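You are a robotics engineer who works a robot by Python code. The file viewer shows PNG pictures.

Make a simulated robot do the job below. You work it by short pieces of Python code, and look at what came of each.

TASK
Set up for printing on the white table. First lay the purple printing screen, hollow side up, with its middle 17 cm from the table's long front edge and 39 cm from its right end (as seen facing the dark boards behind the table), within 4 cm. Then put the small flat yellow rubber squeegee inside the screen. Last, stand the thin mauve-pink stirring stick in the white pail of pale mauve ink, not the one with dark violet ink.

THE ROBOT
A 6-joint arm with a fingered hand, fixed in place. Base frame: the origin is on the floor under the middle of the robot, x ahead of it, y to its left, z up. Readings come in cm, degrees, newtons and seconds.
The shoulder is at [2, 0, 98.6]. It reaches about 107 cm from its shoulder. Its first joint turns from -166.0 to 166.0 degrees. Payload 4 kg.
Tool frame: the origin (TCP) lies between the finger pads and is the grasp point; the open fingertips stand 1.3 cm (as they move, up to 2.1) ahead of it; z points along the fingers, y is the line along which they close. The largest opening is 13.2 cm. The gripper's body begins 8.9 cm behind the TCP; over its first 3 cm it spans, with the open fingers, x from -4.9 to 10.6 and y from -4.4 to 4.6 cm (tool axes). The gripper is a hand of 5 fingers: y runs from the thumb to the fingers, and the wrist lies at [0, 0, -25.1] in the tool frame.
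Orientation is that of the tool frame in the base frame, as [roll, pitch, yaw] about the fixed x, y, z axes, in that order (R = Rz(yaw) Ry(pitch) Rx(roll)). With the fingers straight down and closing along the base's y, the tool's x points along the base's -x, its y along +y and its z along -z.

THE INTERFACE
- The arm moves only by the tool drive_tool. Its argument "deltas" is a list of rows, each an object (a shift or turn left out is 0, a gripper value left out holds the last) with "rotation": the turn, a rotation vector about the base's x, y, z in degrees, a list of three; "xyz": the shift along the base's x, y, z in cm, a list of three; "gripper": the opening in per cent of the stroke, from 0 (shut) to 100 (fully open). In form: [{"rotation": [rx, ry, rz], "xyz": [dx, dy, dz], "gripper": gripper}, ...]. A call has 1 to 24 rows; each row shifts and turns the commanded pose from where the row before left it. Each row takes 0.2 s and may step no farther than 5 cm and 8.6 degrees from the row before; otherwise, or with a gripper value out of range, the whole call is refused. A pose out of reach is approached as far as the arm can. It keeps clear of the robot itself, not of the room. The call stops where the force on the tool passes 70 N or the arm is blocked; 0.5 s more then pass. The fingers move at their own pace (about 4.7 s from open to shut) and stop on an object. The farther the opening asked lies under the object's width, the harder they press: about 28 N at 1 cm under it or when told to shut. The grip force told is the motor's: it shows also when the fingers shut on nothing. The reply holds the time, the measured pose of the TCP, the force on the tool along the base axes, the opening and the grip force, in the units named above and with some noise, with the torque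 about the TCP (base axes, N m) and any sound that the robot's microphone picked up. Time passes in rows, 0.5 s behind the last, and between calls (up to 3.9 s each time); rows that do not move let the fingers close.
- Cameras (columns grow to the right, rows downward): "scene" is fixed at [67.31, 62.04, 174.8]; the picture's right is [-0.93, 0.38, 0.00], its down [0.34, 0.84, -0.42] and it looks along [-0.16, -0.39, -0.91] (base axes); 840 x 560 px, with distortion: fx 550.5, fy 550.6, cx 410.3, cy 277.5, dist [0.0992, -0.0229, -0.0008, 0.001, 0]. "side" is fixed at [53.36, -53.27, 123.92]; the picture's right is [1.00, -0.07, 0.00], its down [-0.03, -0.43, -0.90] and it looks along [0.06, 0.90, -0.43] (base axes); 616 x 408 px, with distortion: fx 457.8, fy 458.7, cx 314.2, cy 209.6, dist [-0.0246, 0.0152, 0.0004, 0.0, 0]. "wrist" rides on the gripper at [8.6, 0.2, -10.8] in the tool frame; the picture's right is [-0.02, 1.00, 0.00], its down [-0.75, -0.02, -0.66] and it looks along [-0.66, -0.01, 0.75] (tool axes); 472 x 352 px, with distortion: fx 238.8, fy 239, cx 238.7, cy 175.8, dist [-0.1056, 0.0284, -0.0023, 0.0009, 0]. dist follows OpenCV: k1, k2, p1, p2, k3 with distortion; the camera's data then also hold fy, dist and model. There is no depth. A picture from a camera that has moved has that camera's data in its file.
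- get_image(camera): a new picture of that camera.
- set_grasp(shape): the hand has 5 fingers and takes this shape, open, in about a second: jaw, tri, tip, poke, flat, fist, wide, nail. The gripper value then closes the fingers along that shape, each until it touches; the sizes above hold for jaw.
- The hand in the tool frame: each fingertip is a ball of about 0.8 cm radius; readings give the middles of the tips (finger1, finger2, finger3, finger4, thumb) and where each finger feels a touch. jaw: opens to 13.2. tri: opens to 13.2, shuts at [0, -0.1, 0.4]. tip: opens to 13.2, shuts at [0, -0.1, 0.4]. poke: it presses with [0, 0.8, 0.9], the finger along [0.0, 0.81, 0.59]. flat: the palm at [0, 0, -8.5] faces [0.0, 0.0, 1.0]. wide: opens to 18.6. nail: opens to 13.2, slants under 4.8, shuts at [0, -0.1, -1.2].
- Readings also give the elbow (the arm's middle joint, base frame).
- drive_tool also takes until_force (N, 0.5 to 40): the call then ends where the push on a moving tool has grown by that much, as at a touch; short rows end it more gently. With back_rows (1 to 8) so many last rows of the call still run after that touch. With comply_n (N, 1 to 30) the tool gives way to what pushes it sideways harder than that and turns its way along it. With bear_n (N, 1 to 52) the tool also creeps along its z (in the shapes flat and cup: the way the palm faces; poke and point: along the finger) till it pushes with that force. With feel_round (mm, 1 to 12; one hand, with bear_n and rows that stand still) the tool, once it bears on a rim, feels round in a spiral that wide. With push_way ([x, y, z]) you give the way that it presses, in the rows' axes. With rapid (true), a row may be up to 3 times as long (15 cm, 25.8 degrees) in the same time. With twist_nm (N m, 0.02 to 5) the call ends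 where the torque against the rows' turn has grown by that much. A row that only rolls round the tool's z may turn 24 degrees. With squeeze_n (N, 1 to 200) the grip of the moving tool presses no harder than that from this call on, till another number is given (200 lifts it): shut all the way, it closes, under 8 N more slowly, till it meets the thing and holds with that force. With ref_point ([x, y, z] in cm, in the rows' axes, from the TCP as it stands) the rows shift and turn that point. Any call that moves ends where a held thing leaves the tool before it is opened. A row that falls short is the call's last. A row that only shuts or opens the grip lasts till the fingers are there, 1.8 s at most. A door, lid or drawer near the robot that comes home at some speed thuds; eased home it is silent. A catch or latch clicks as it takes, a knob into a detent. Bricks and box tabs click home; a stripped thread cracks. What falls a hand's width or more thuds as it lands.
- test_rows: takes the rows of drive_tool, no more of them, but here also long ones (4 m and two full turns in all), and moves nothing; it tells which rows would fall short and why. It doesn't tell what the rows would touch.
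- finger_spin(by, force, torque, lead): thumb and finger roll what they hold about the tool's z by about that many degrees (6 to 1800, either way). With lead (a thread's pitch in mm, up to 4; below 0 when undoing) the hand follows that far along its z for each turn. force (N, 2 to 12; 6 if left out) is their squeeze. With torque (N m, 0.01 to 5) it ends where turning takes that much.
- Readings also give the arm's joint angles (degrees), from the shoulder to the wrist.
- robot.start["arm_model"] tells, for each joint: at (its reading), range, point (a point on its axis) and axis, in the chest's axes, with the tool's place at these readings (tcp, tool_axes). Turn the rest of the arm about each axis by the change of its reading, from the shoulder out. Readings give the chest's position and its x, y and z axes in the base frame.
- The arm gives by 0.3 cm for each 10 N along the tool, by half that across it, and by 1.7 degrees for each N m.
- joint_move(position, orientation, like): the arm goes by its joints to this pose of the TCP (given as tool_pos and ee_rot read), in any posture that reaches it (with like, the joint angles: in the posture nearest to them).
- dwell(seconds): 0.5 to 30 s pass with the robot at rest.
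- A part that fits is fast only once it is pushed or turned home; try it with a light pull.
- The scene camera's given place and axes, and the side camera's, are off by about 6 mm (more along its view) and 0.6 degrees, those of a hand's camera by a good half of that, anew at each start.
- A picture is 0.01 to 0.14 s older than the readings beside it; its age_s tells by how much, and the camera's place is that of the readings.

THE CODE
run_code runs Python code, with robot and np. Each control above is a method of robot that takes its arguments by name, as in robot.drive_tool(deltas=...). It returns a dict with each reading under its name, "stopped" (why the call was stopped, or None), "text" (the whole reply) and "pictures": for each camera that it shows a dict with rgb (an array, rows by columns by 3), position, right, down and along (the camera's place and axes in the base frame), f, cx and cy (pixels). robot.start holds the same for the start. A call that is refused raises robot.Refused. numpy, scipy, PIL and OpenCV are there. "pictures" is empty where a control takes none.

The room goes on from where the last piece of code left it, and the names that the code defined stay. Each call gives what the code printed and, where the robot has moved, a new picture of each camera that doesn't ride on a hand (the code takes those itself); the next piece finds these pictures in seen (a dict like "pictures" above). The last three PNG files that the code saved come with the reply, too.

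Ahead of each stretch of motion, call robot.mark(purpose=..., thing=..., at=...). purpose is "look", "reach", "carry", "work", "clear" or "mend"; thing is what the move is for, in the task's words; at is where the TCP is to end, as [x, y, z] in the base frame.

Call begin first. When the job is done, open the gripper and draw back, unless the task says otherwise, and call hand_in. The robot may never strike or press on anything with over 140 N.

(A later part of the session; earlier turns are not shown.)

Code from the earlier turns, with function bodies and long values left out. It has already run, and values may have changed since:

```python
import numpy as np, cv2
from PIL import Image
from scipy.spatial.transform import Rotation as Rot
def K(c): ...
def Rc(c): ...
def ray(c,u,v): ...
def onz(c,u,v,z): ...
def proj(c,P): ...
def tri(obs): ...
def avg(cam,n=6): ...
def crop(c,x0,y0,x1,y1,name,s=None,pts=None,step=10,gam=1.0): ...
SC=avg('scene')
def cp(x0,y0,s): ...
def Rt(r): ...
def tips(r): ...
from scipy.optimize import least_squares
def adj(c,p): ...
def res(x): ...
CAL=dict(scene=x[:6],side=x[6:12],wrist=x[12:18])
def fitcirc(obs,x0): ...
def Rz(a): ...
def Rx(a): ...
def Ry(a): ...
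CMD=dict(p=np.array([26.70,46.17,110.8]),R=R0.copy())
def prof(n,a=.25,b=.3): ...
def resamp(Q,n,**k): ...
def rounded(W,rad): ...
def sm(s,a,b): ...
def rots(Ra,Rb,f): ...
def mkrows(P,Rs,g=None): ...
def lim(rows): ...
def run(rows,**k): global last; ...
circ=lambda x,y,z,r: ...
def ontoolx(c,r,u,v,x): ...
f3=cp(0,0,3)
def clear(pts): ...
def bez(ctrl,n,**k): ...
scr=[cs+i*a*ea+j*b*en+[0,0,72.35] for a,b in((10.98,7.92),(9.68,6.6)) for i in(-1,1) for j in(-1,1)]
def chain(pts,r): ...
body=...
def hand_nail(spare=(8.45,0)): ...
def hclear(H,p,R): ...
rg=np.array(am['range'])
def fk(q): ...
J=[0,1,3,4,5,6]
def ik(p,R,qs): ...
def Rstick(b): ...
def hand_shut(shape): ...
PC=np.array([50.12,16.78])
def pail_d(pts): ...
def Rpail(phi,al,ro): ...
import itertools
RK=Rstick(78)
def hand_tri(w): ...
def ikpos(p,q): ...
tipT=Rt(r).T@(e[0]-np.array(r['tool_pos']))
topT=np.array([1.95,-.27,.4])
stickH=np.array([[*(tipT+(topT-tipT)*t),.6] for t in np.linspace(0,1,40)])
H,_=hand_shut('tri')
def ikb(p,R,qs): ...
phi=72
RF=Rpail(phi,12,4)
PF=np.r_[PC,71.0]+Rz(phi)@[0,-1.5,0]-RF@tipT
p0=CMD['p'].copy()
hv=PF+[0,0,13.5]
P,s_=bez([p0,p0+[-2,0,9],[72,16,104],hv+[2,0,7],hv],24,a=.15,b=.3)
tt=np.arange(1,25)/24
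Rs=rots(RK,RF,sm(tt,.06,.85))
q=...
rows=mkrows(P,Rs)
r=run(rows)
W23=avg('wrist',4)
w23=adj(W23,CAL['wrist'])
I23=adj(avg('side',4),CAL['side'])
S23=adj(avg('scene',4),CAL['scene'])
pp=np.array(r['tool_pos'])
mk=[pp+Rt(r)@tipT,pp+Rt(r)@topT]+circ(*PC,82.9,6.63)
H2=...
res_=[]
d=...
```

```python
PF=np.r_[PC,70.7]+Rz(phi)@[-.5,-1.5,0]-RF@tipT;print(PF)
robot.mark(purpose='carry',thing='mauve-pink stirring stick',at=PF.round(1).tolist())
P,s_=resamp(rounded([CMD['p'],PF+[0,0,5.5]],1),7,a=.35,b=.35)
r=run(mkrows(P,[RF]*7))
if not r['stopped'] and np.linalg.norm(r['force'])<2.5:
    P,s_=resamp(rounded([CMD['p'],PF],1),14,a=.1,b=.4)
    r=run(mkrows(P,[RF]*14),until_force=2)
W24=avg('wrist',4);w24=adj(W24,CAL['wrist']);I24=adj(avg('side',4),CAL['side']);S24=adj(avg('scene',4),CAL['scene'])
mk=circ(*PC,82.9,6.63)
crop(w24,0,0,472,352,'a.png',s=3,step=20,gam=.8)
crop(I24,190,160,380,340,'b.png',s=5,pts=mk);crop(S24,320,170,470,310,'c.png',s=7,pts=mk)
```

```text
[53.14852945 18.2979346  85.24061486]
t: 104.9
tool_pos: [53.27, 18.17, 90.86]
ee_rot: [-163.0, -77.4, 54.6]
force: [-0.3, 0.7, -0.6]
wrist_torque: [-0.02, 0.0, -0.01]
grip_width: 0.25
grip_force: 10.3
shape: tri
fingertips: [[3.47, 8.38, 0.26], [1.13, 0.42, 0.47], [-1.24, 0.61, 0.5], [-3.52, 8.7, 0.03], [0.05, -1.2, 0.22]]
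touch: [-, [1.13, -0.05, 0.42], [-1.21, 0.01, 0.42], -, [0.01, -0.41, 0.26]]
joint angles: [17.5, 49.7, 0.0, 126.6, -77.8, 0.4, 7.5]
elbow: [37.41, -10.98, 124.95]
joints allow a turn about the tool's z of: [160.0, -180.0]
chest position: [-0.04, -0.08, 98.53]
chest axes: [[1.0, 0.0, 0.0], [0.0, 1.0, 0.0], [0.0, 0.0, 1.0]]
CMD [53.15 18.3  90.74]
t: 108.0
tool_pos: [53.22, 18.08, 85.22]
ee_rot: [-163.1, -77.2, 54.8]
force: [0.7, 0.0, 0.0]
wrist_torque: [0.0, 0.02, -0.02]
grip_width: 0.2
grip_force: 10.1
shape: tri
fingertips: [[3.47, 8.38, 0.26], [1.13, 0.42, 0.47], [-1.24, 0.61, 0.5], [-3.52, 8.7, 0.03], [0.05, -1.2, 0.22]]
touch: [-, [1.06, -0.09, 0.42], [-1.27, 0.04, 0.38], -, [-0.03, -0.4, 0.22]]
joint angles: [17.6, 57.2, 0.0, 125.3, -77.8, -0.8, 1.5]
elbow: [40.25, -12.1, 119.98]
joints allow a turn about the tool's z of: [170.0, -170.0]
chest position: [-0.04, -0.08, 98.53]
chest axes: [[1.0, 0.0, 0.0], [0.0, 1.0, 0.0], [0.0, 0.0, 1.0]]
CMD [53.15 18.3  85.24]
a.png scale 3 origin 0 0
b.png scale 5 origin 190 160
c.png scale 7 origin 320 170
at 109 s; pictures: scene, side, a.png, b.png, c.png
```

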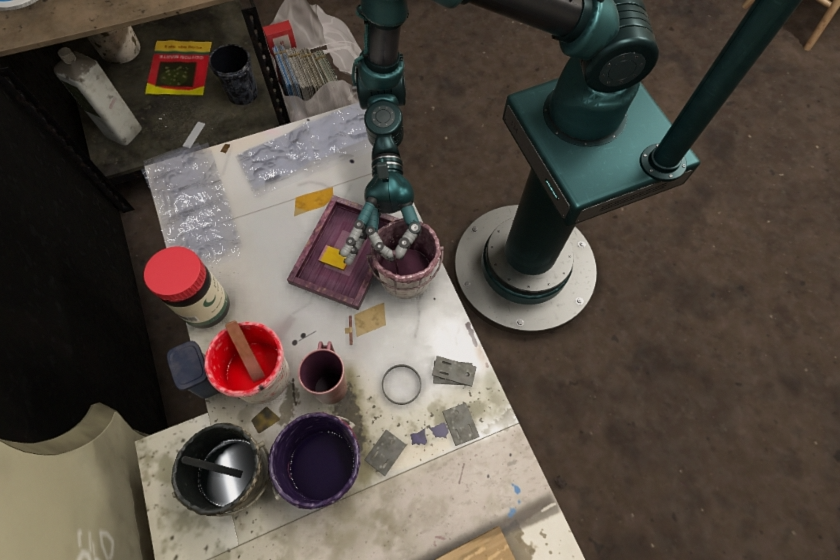

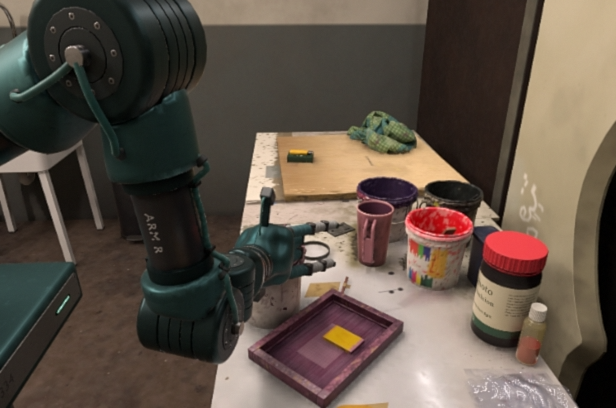

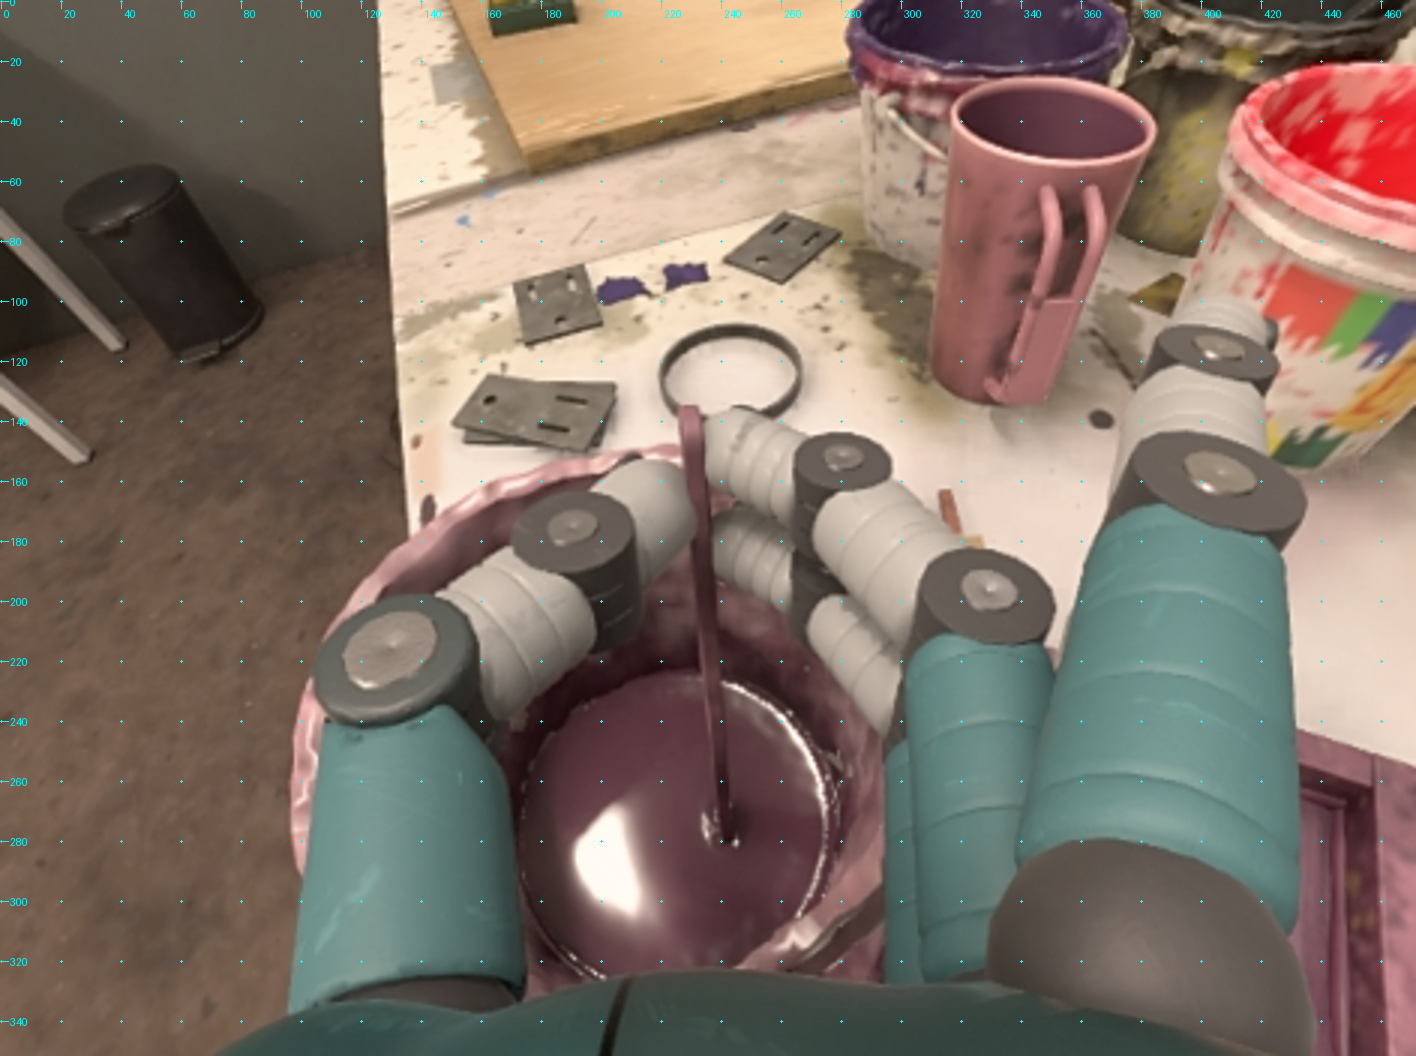

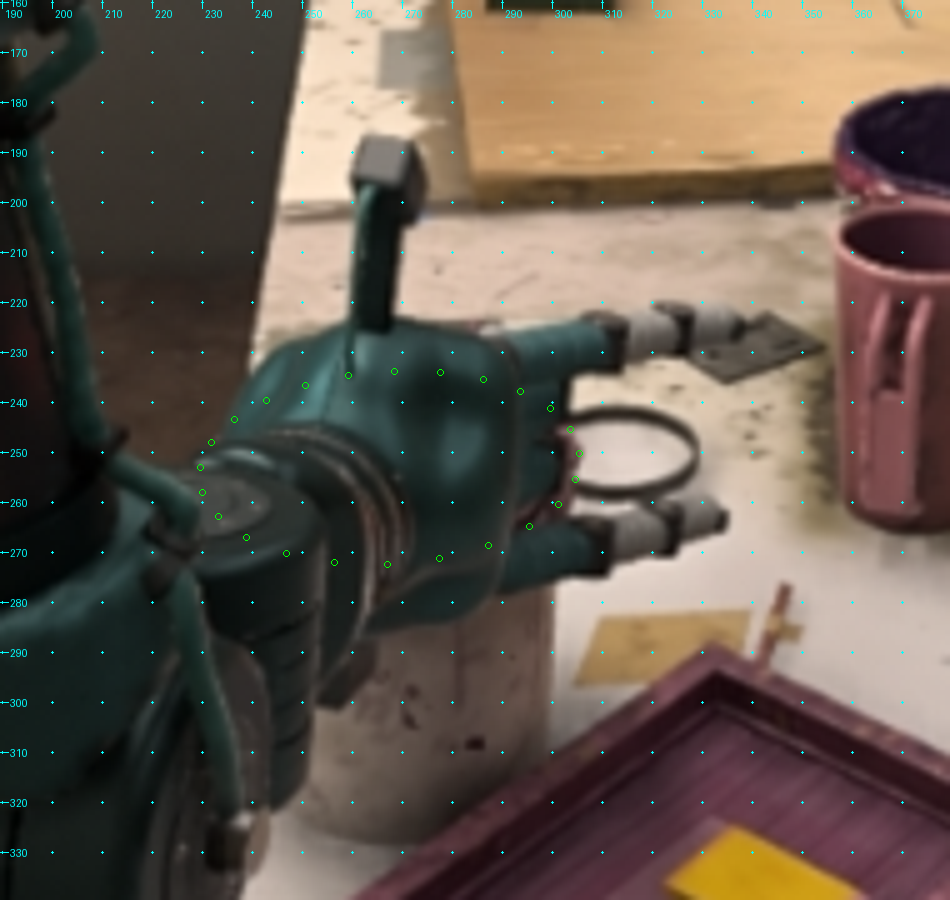

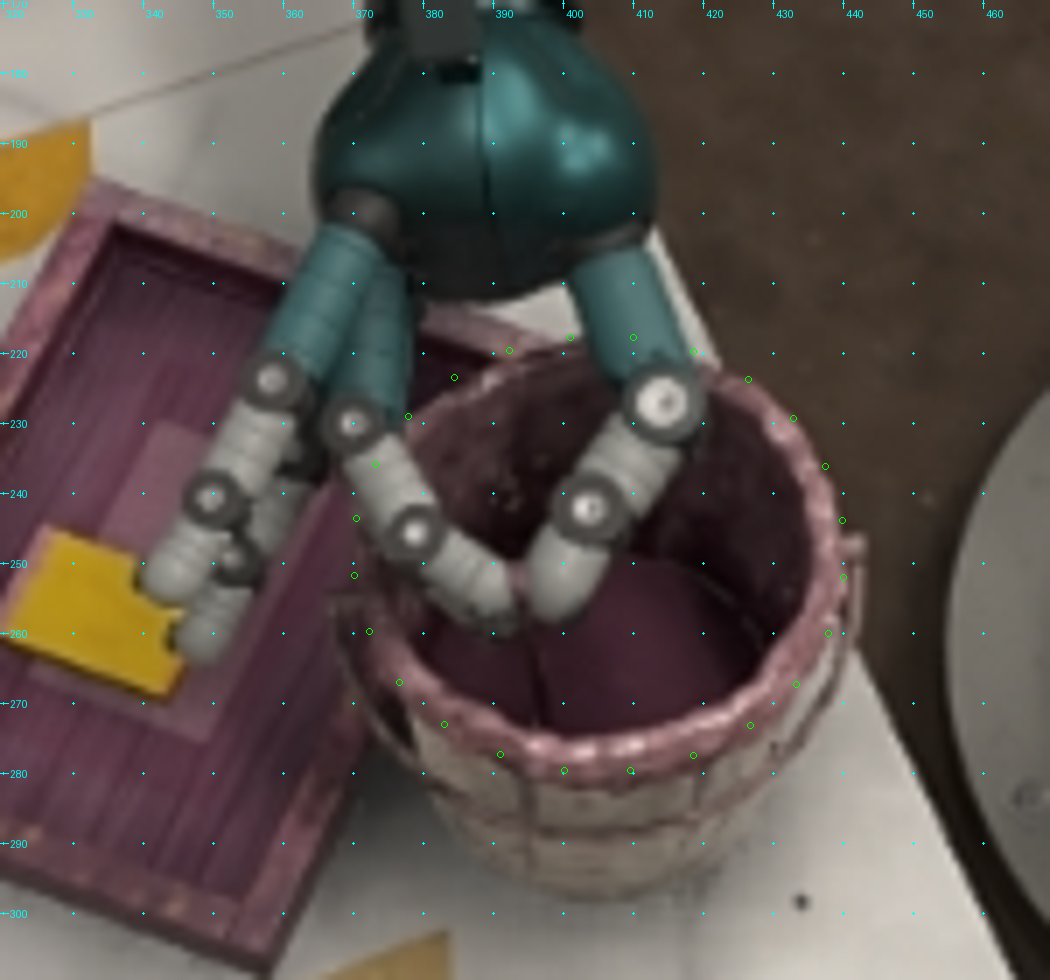

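```python
r=run([dict(xyz=[0,0,-.15])]*3,until_force=1.5)
if r['stopped']: CMD['p']=np.array([PF[0],PF[1],r['tool_pos'][2]]);CMD['R']=RF
robot.mark(purpose='clear',thing='mauve-pink stirring stick',at=CMD['p'].round(1).tolist())
r=run([dict(gripper=6),dict(gripper=12),{},{}])
W24=avg('wrist',1);W24=avg('wrist',3);w24=adj(W24,CAL['wrist']);S24=adj(avg('scene',4),CAL['scene'])
crop(w24,0,0,472,352,'a.png',s=3,step=20,gam=.8)
crop(S24,320,170,470,310,'c.png',s=7,pts=mk)
```

```text
t: 109.9
tool_pos: [53.24, 18.12, 85.03]
ee_rot: [-163.1, -77.2, 54.8]
force: [0.6, 0.6, 1.1]
wrist_torque: [0.01, -0.02, -0.01]
grip_width: 0.2
grip_force: 9.9
shape: tri
fingertips: [[3.47, 8.38, 0.26], [1.13, 0.42, 0.47], [-1.24, 0.61, 0.5], [-3.52, 8.7, 0.03], [0.05, -1.2, 0.22]]
touch: [-, [1.03, -0.1, 0.39], [-1.15, 0.0, 0.47], -, [-0.01, -0.45, 0.31]]
joint angles: [17.6, 57.5, 0.0, 125.2, -77.8, -0.9, 1.2]
elbow: [40.34, -12.41, 119.26]
joints allow a turn about the tool's z of: [170.0, -170.0]
chest position: [-0.04, -0.08, 98.53]
chest axes: [[1.0, 0.0, 0.0], [0.0, 1.0, 0.0], [0.0, 0.0, 1.0]]
stopped in row 3: the force on the tool changed by as much as was asked; the commanded pose now lies on the row's line, as far along as the tool got
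CMD [53.24 18.12 85.03]
t: 112.0
tool_pos: [53.23, 18.11, 85.02]
ee_rot: [-163.1, -77.2, 54.7]
force: [0.3, -0.6, -0.4]
mean force: [-0.13, -0.14, 0.19]
wrist_torque: [-0.03, -0.01, 0.01]
grip_width: 1.61
grip_force: 0.0
shape: tri
fingertips: [[3.52, 9.95, -0.99], [1.21, 1.56, 0.41], [-1.24, 1.66, 0.58], [-3.56, 9.74, -0.74], [-0.01, -1.75, 0.33]]
joint angles: [17.6, 57.5, 0.0, 125.2, -77.8, -0.9, 1.2]
elbow: [40.34, -12.41, 119.26]
joints allow a turn about the tool's z of: [170.0, -170.0]
chest position: [-0.04, -0.08, 98.53]
chest axes: [[1.0, 0.0, 0.0], [0.0, 1.0, 0.0], [0.0, 0.0, 1.0]]
CMD [53.15 18.3  85.03]
a.png scale 3 origin 0 0
c.png scale 7 origin 320 170
at 112 s; pictures: scene, side, a.png, c.png
```

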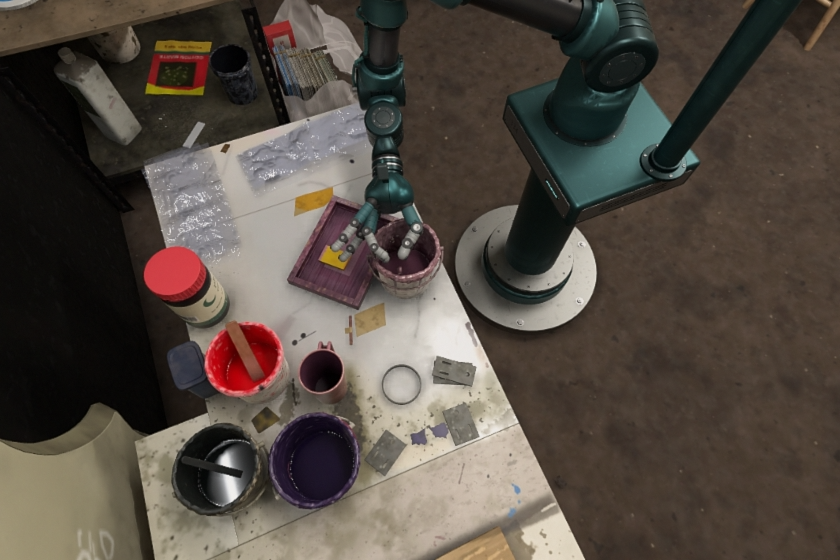

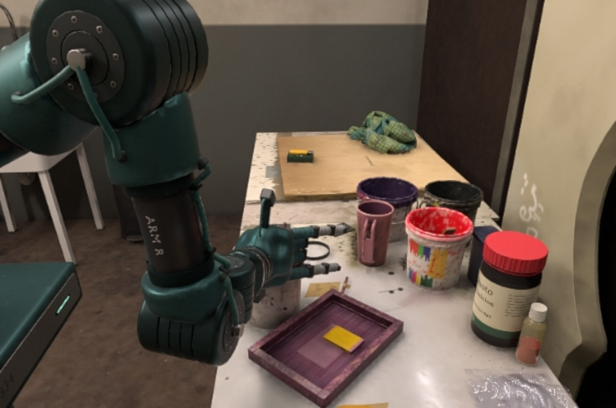

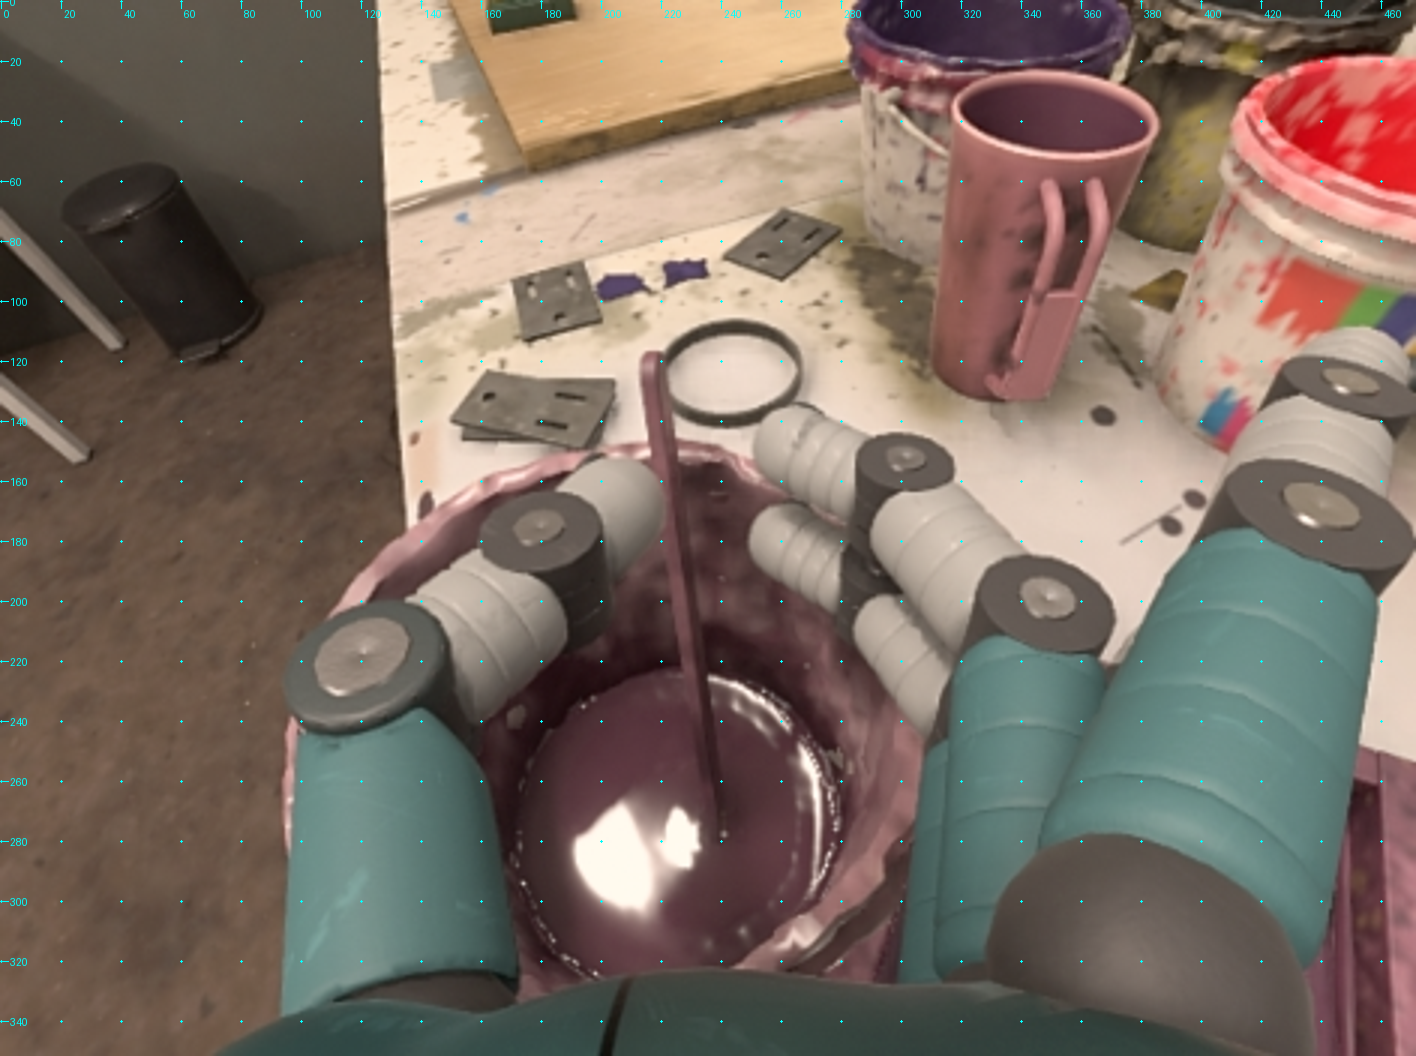

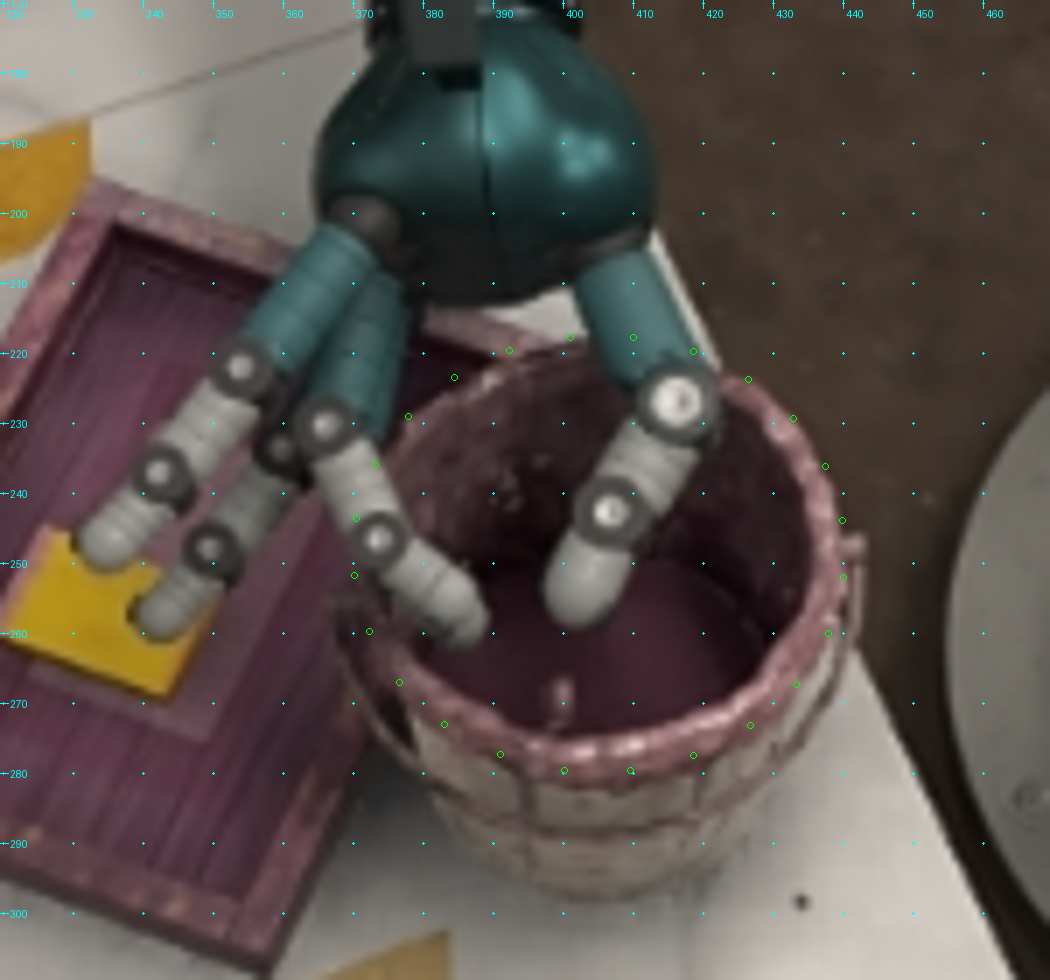

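```python
p0=CMD['p'].copy();pe=np.array([53.0,11.0,102.0])
P,s_=bez([p0,p0+[0,0,7],p0+[0,-2,12],pe],14,a=.35,b=.35)
rows=mkrows(P,[RF]*14,[12,12,12,16]+list(np.linspace(28,100,10)));print(lim(rows))
t=robot.test_rows(deltas=rows)['text'];print(t)
if t.startswith('every row'):
    robot.mark(purpose='clear',thing='mauve-pink stirring stick',at=pe.tolist())
    r=run(rows,squeeze_n=200)
```

```text
(14, np.float64(1.83), np.float64(0.0))
every row is in reach
fingertips at the last pose, as now bent (base frame): [[62.7, 7.3, 104.9], [54.9, 11.0, 102.9], [54.6, 10.6, 100.6], [61.6, 6.4, 98.1], [51.5, 11.7, 102.0]]
t: 115.6
tool_pos: [53.12, 10.86, 101.89]
ee_rot: [-163.1, -77.2, 54.8]
force: [0.2, -1.3, -0.6]
wrist_torque: [-0.01, 0.01, -0.03]
grip_width: 7.45
grip_force: 0.0
shape: tri
fingertips: [[3.43, 10.14, -1.02], [1.13, 4.57, 0.66], [-1.24, 4.49, 0.58], [-3.48, 9.99, -0.87], [-0.11, -4.53, 0.28]]
joint angles: [26.7, 36.8, 0.0, 122.0, -81.5, 12.4, 23.0]
elbow: [29.27, -13.56, 132.38]
joints allow a turn about the tool's z of: [150.0, -190.0]
chest position: [-0.04, -0.08, 98.53]
chest axes: [[1.0, 0.0, 0.0], [0.0, 1.0, 0.0], [0.0, 0.0, 1.0]]
CMD [ 53.  11. 102.]
at 116 s; pictures: scene, side
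```

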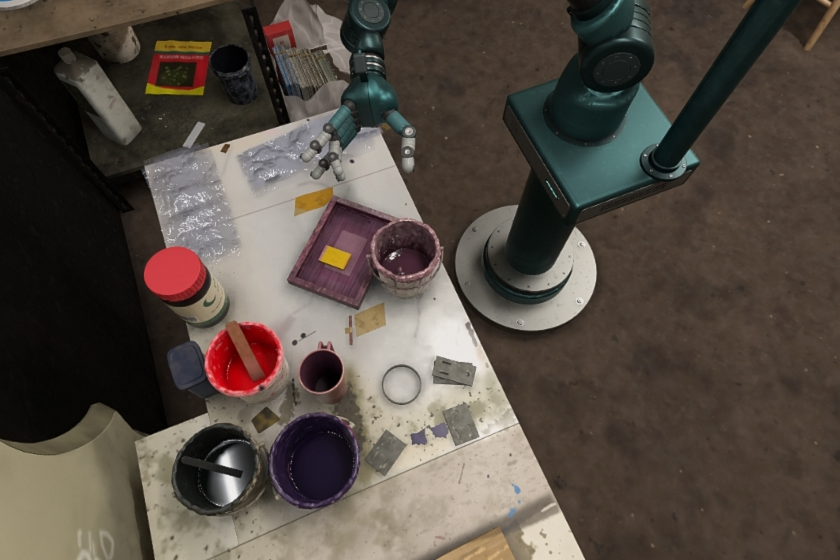

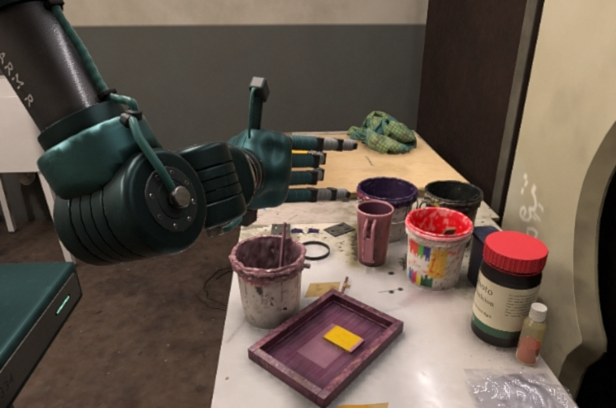

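```python
SE=adj(avg('scene',8),CAL['scene']);IE=adj(avg('side',8),CAL['side']);WE=adj(avg('wrist',4),CAL['wrist'])
crop(SE,270,185,460,320,'a.png',s=7,pts=scr+mk)
crop(IE,215,200,415,408,'b.png',s=5,pts=scr+mk,gam=.8)
d=np.abs(SE['rgb'].astype(float)/SE['rgb'][:150,:250].mean()-SC['rgb']/SC['rgb'][:150,:250].mean()).mean(2)
im=Image.new('RGB',(1600,560));im.paste(Image.fromarray(np.clip(d*200,0,255).astype(np.uint8)),(0,0));im.paste(Image.fromarray(WE['rgb']).resize((751,560),Image.BICUBIC),(845,0));im.save('c.png')
```

```text
a.png scale 7 origin 270 185
b.png scale 5 origin 215 200
at 116 s; pictures: a.png, b.png, c.png
```

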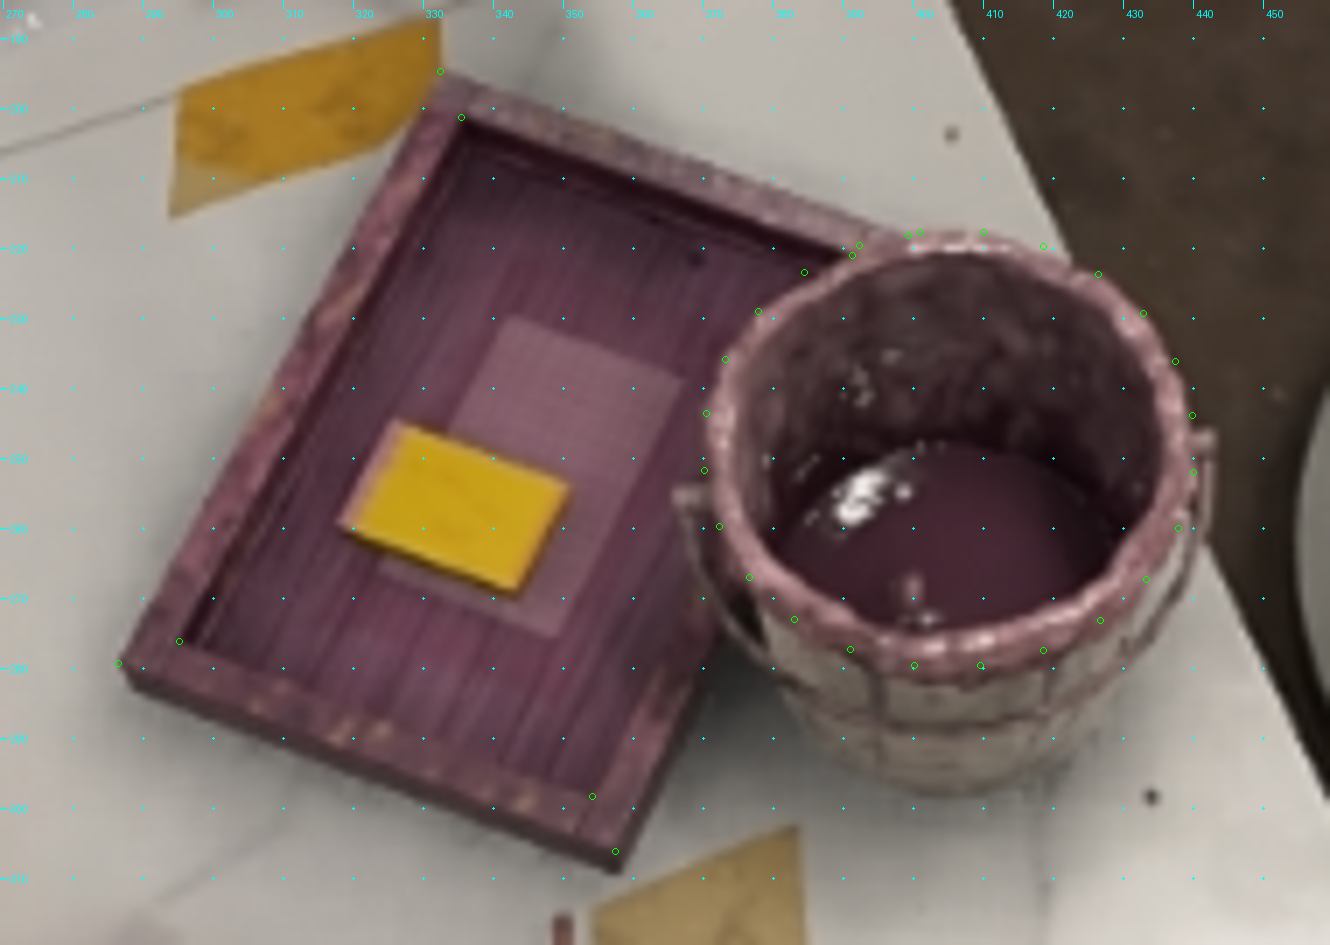

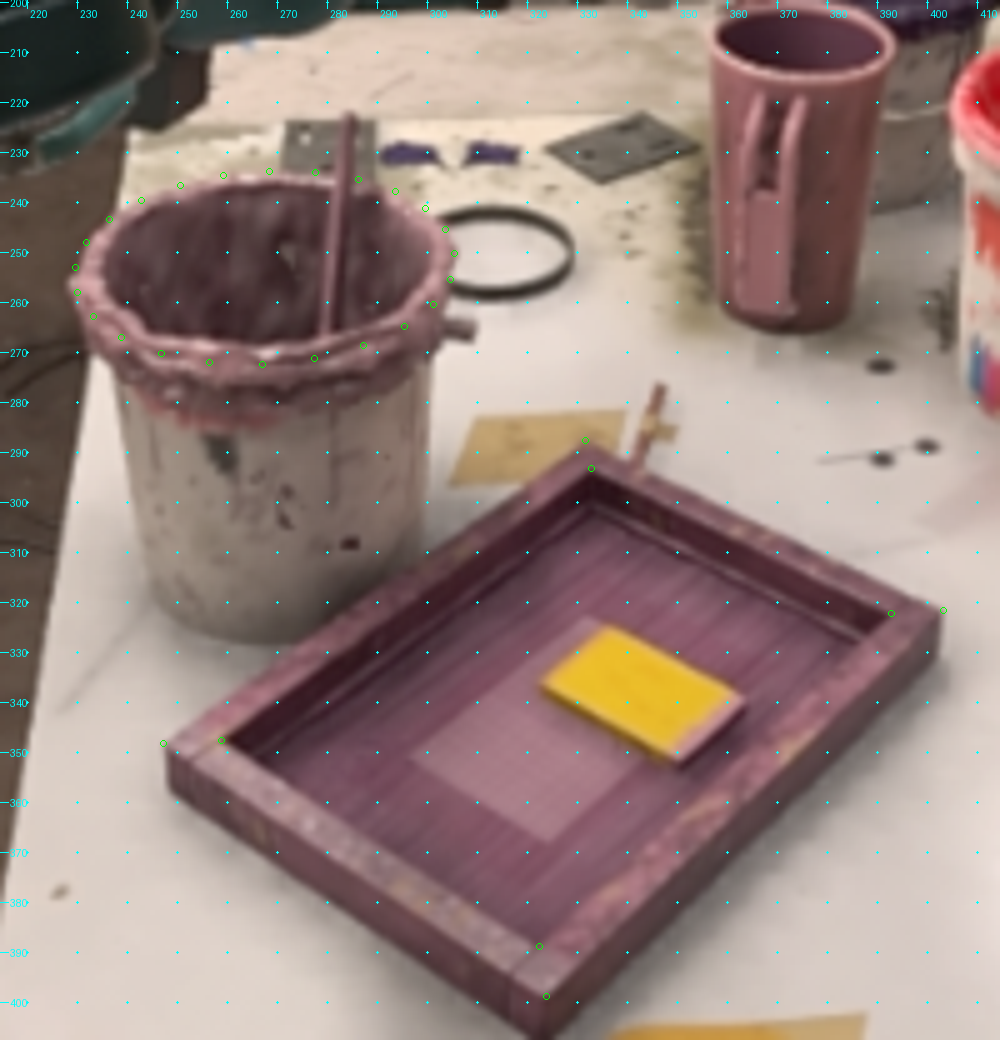

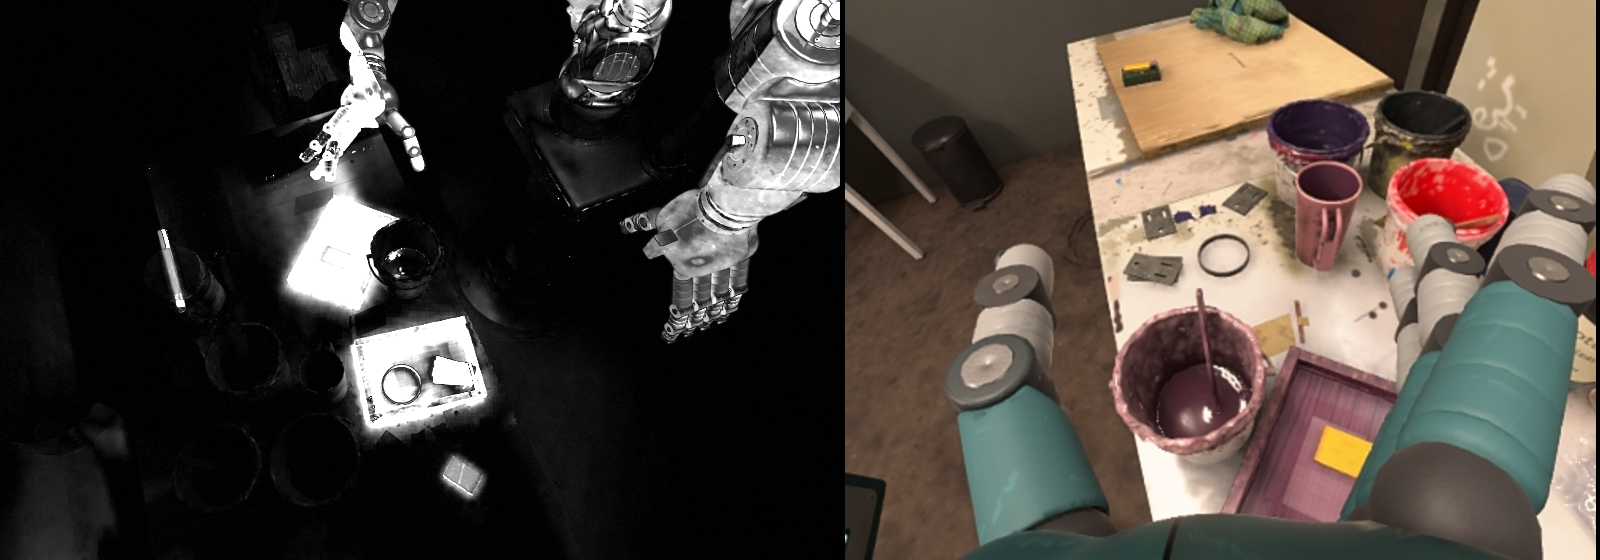

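```python
k=560/352
top=tri([(SE,*cp(270,185,7)(912,583)),(IE,*cp(215,200,5)(351,114)),(WE,(1199-845)/k-.5,291/k-.5)]);print('top now',top)
top0=tri([(S24,*cp(320,170,7)(563,690)),(w24,*f3(651,360))]);print('top at release',top0)
foot=np.array([53.24,18.12,85.03])+RF@tipT;d=top[0]-foot
print('foot',foot.round(1),'len',np.linalg.norm(d).round(1),'lean',np.degrees(np.arccos(d[2]/np.linalg.norm(d))).round(1),'radius at rim',np.linalg.norm((foot+d*(82.8-foot[2])/d[2])[:2]-PC).round(1))
```

```text
top now (array([53.15, 21.72, 86.08]), [[-0.2, 0.2], [-0.5, -0.1], [0.3, 0.1]])
top at release (array([53.11, 21.63, 85.77]), [[-0.3, 0.1], [-1.0, 0.1]])
foot [51.5 15.7 70.5] len 16.8 lean 21.9 radius at rim 4.5
at 116 s; pictures: none, as the robot has not moved
```

Request:
hand_in()

```text
Handed in.
```

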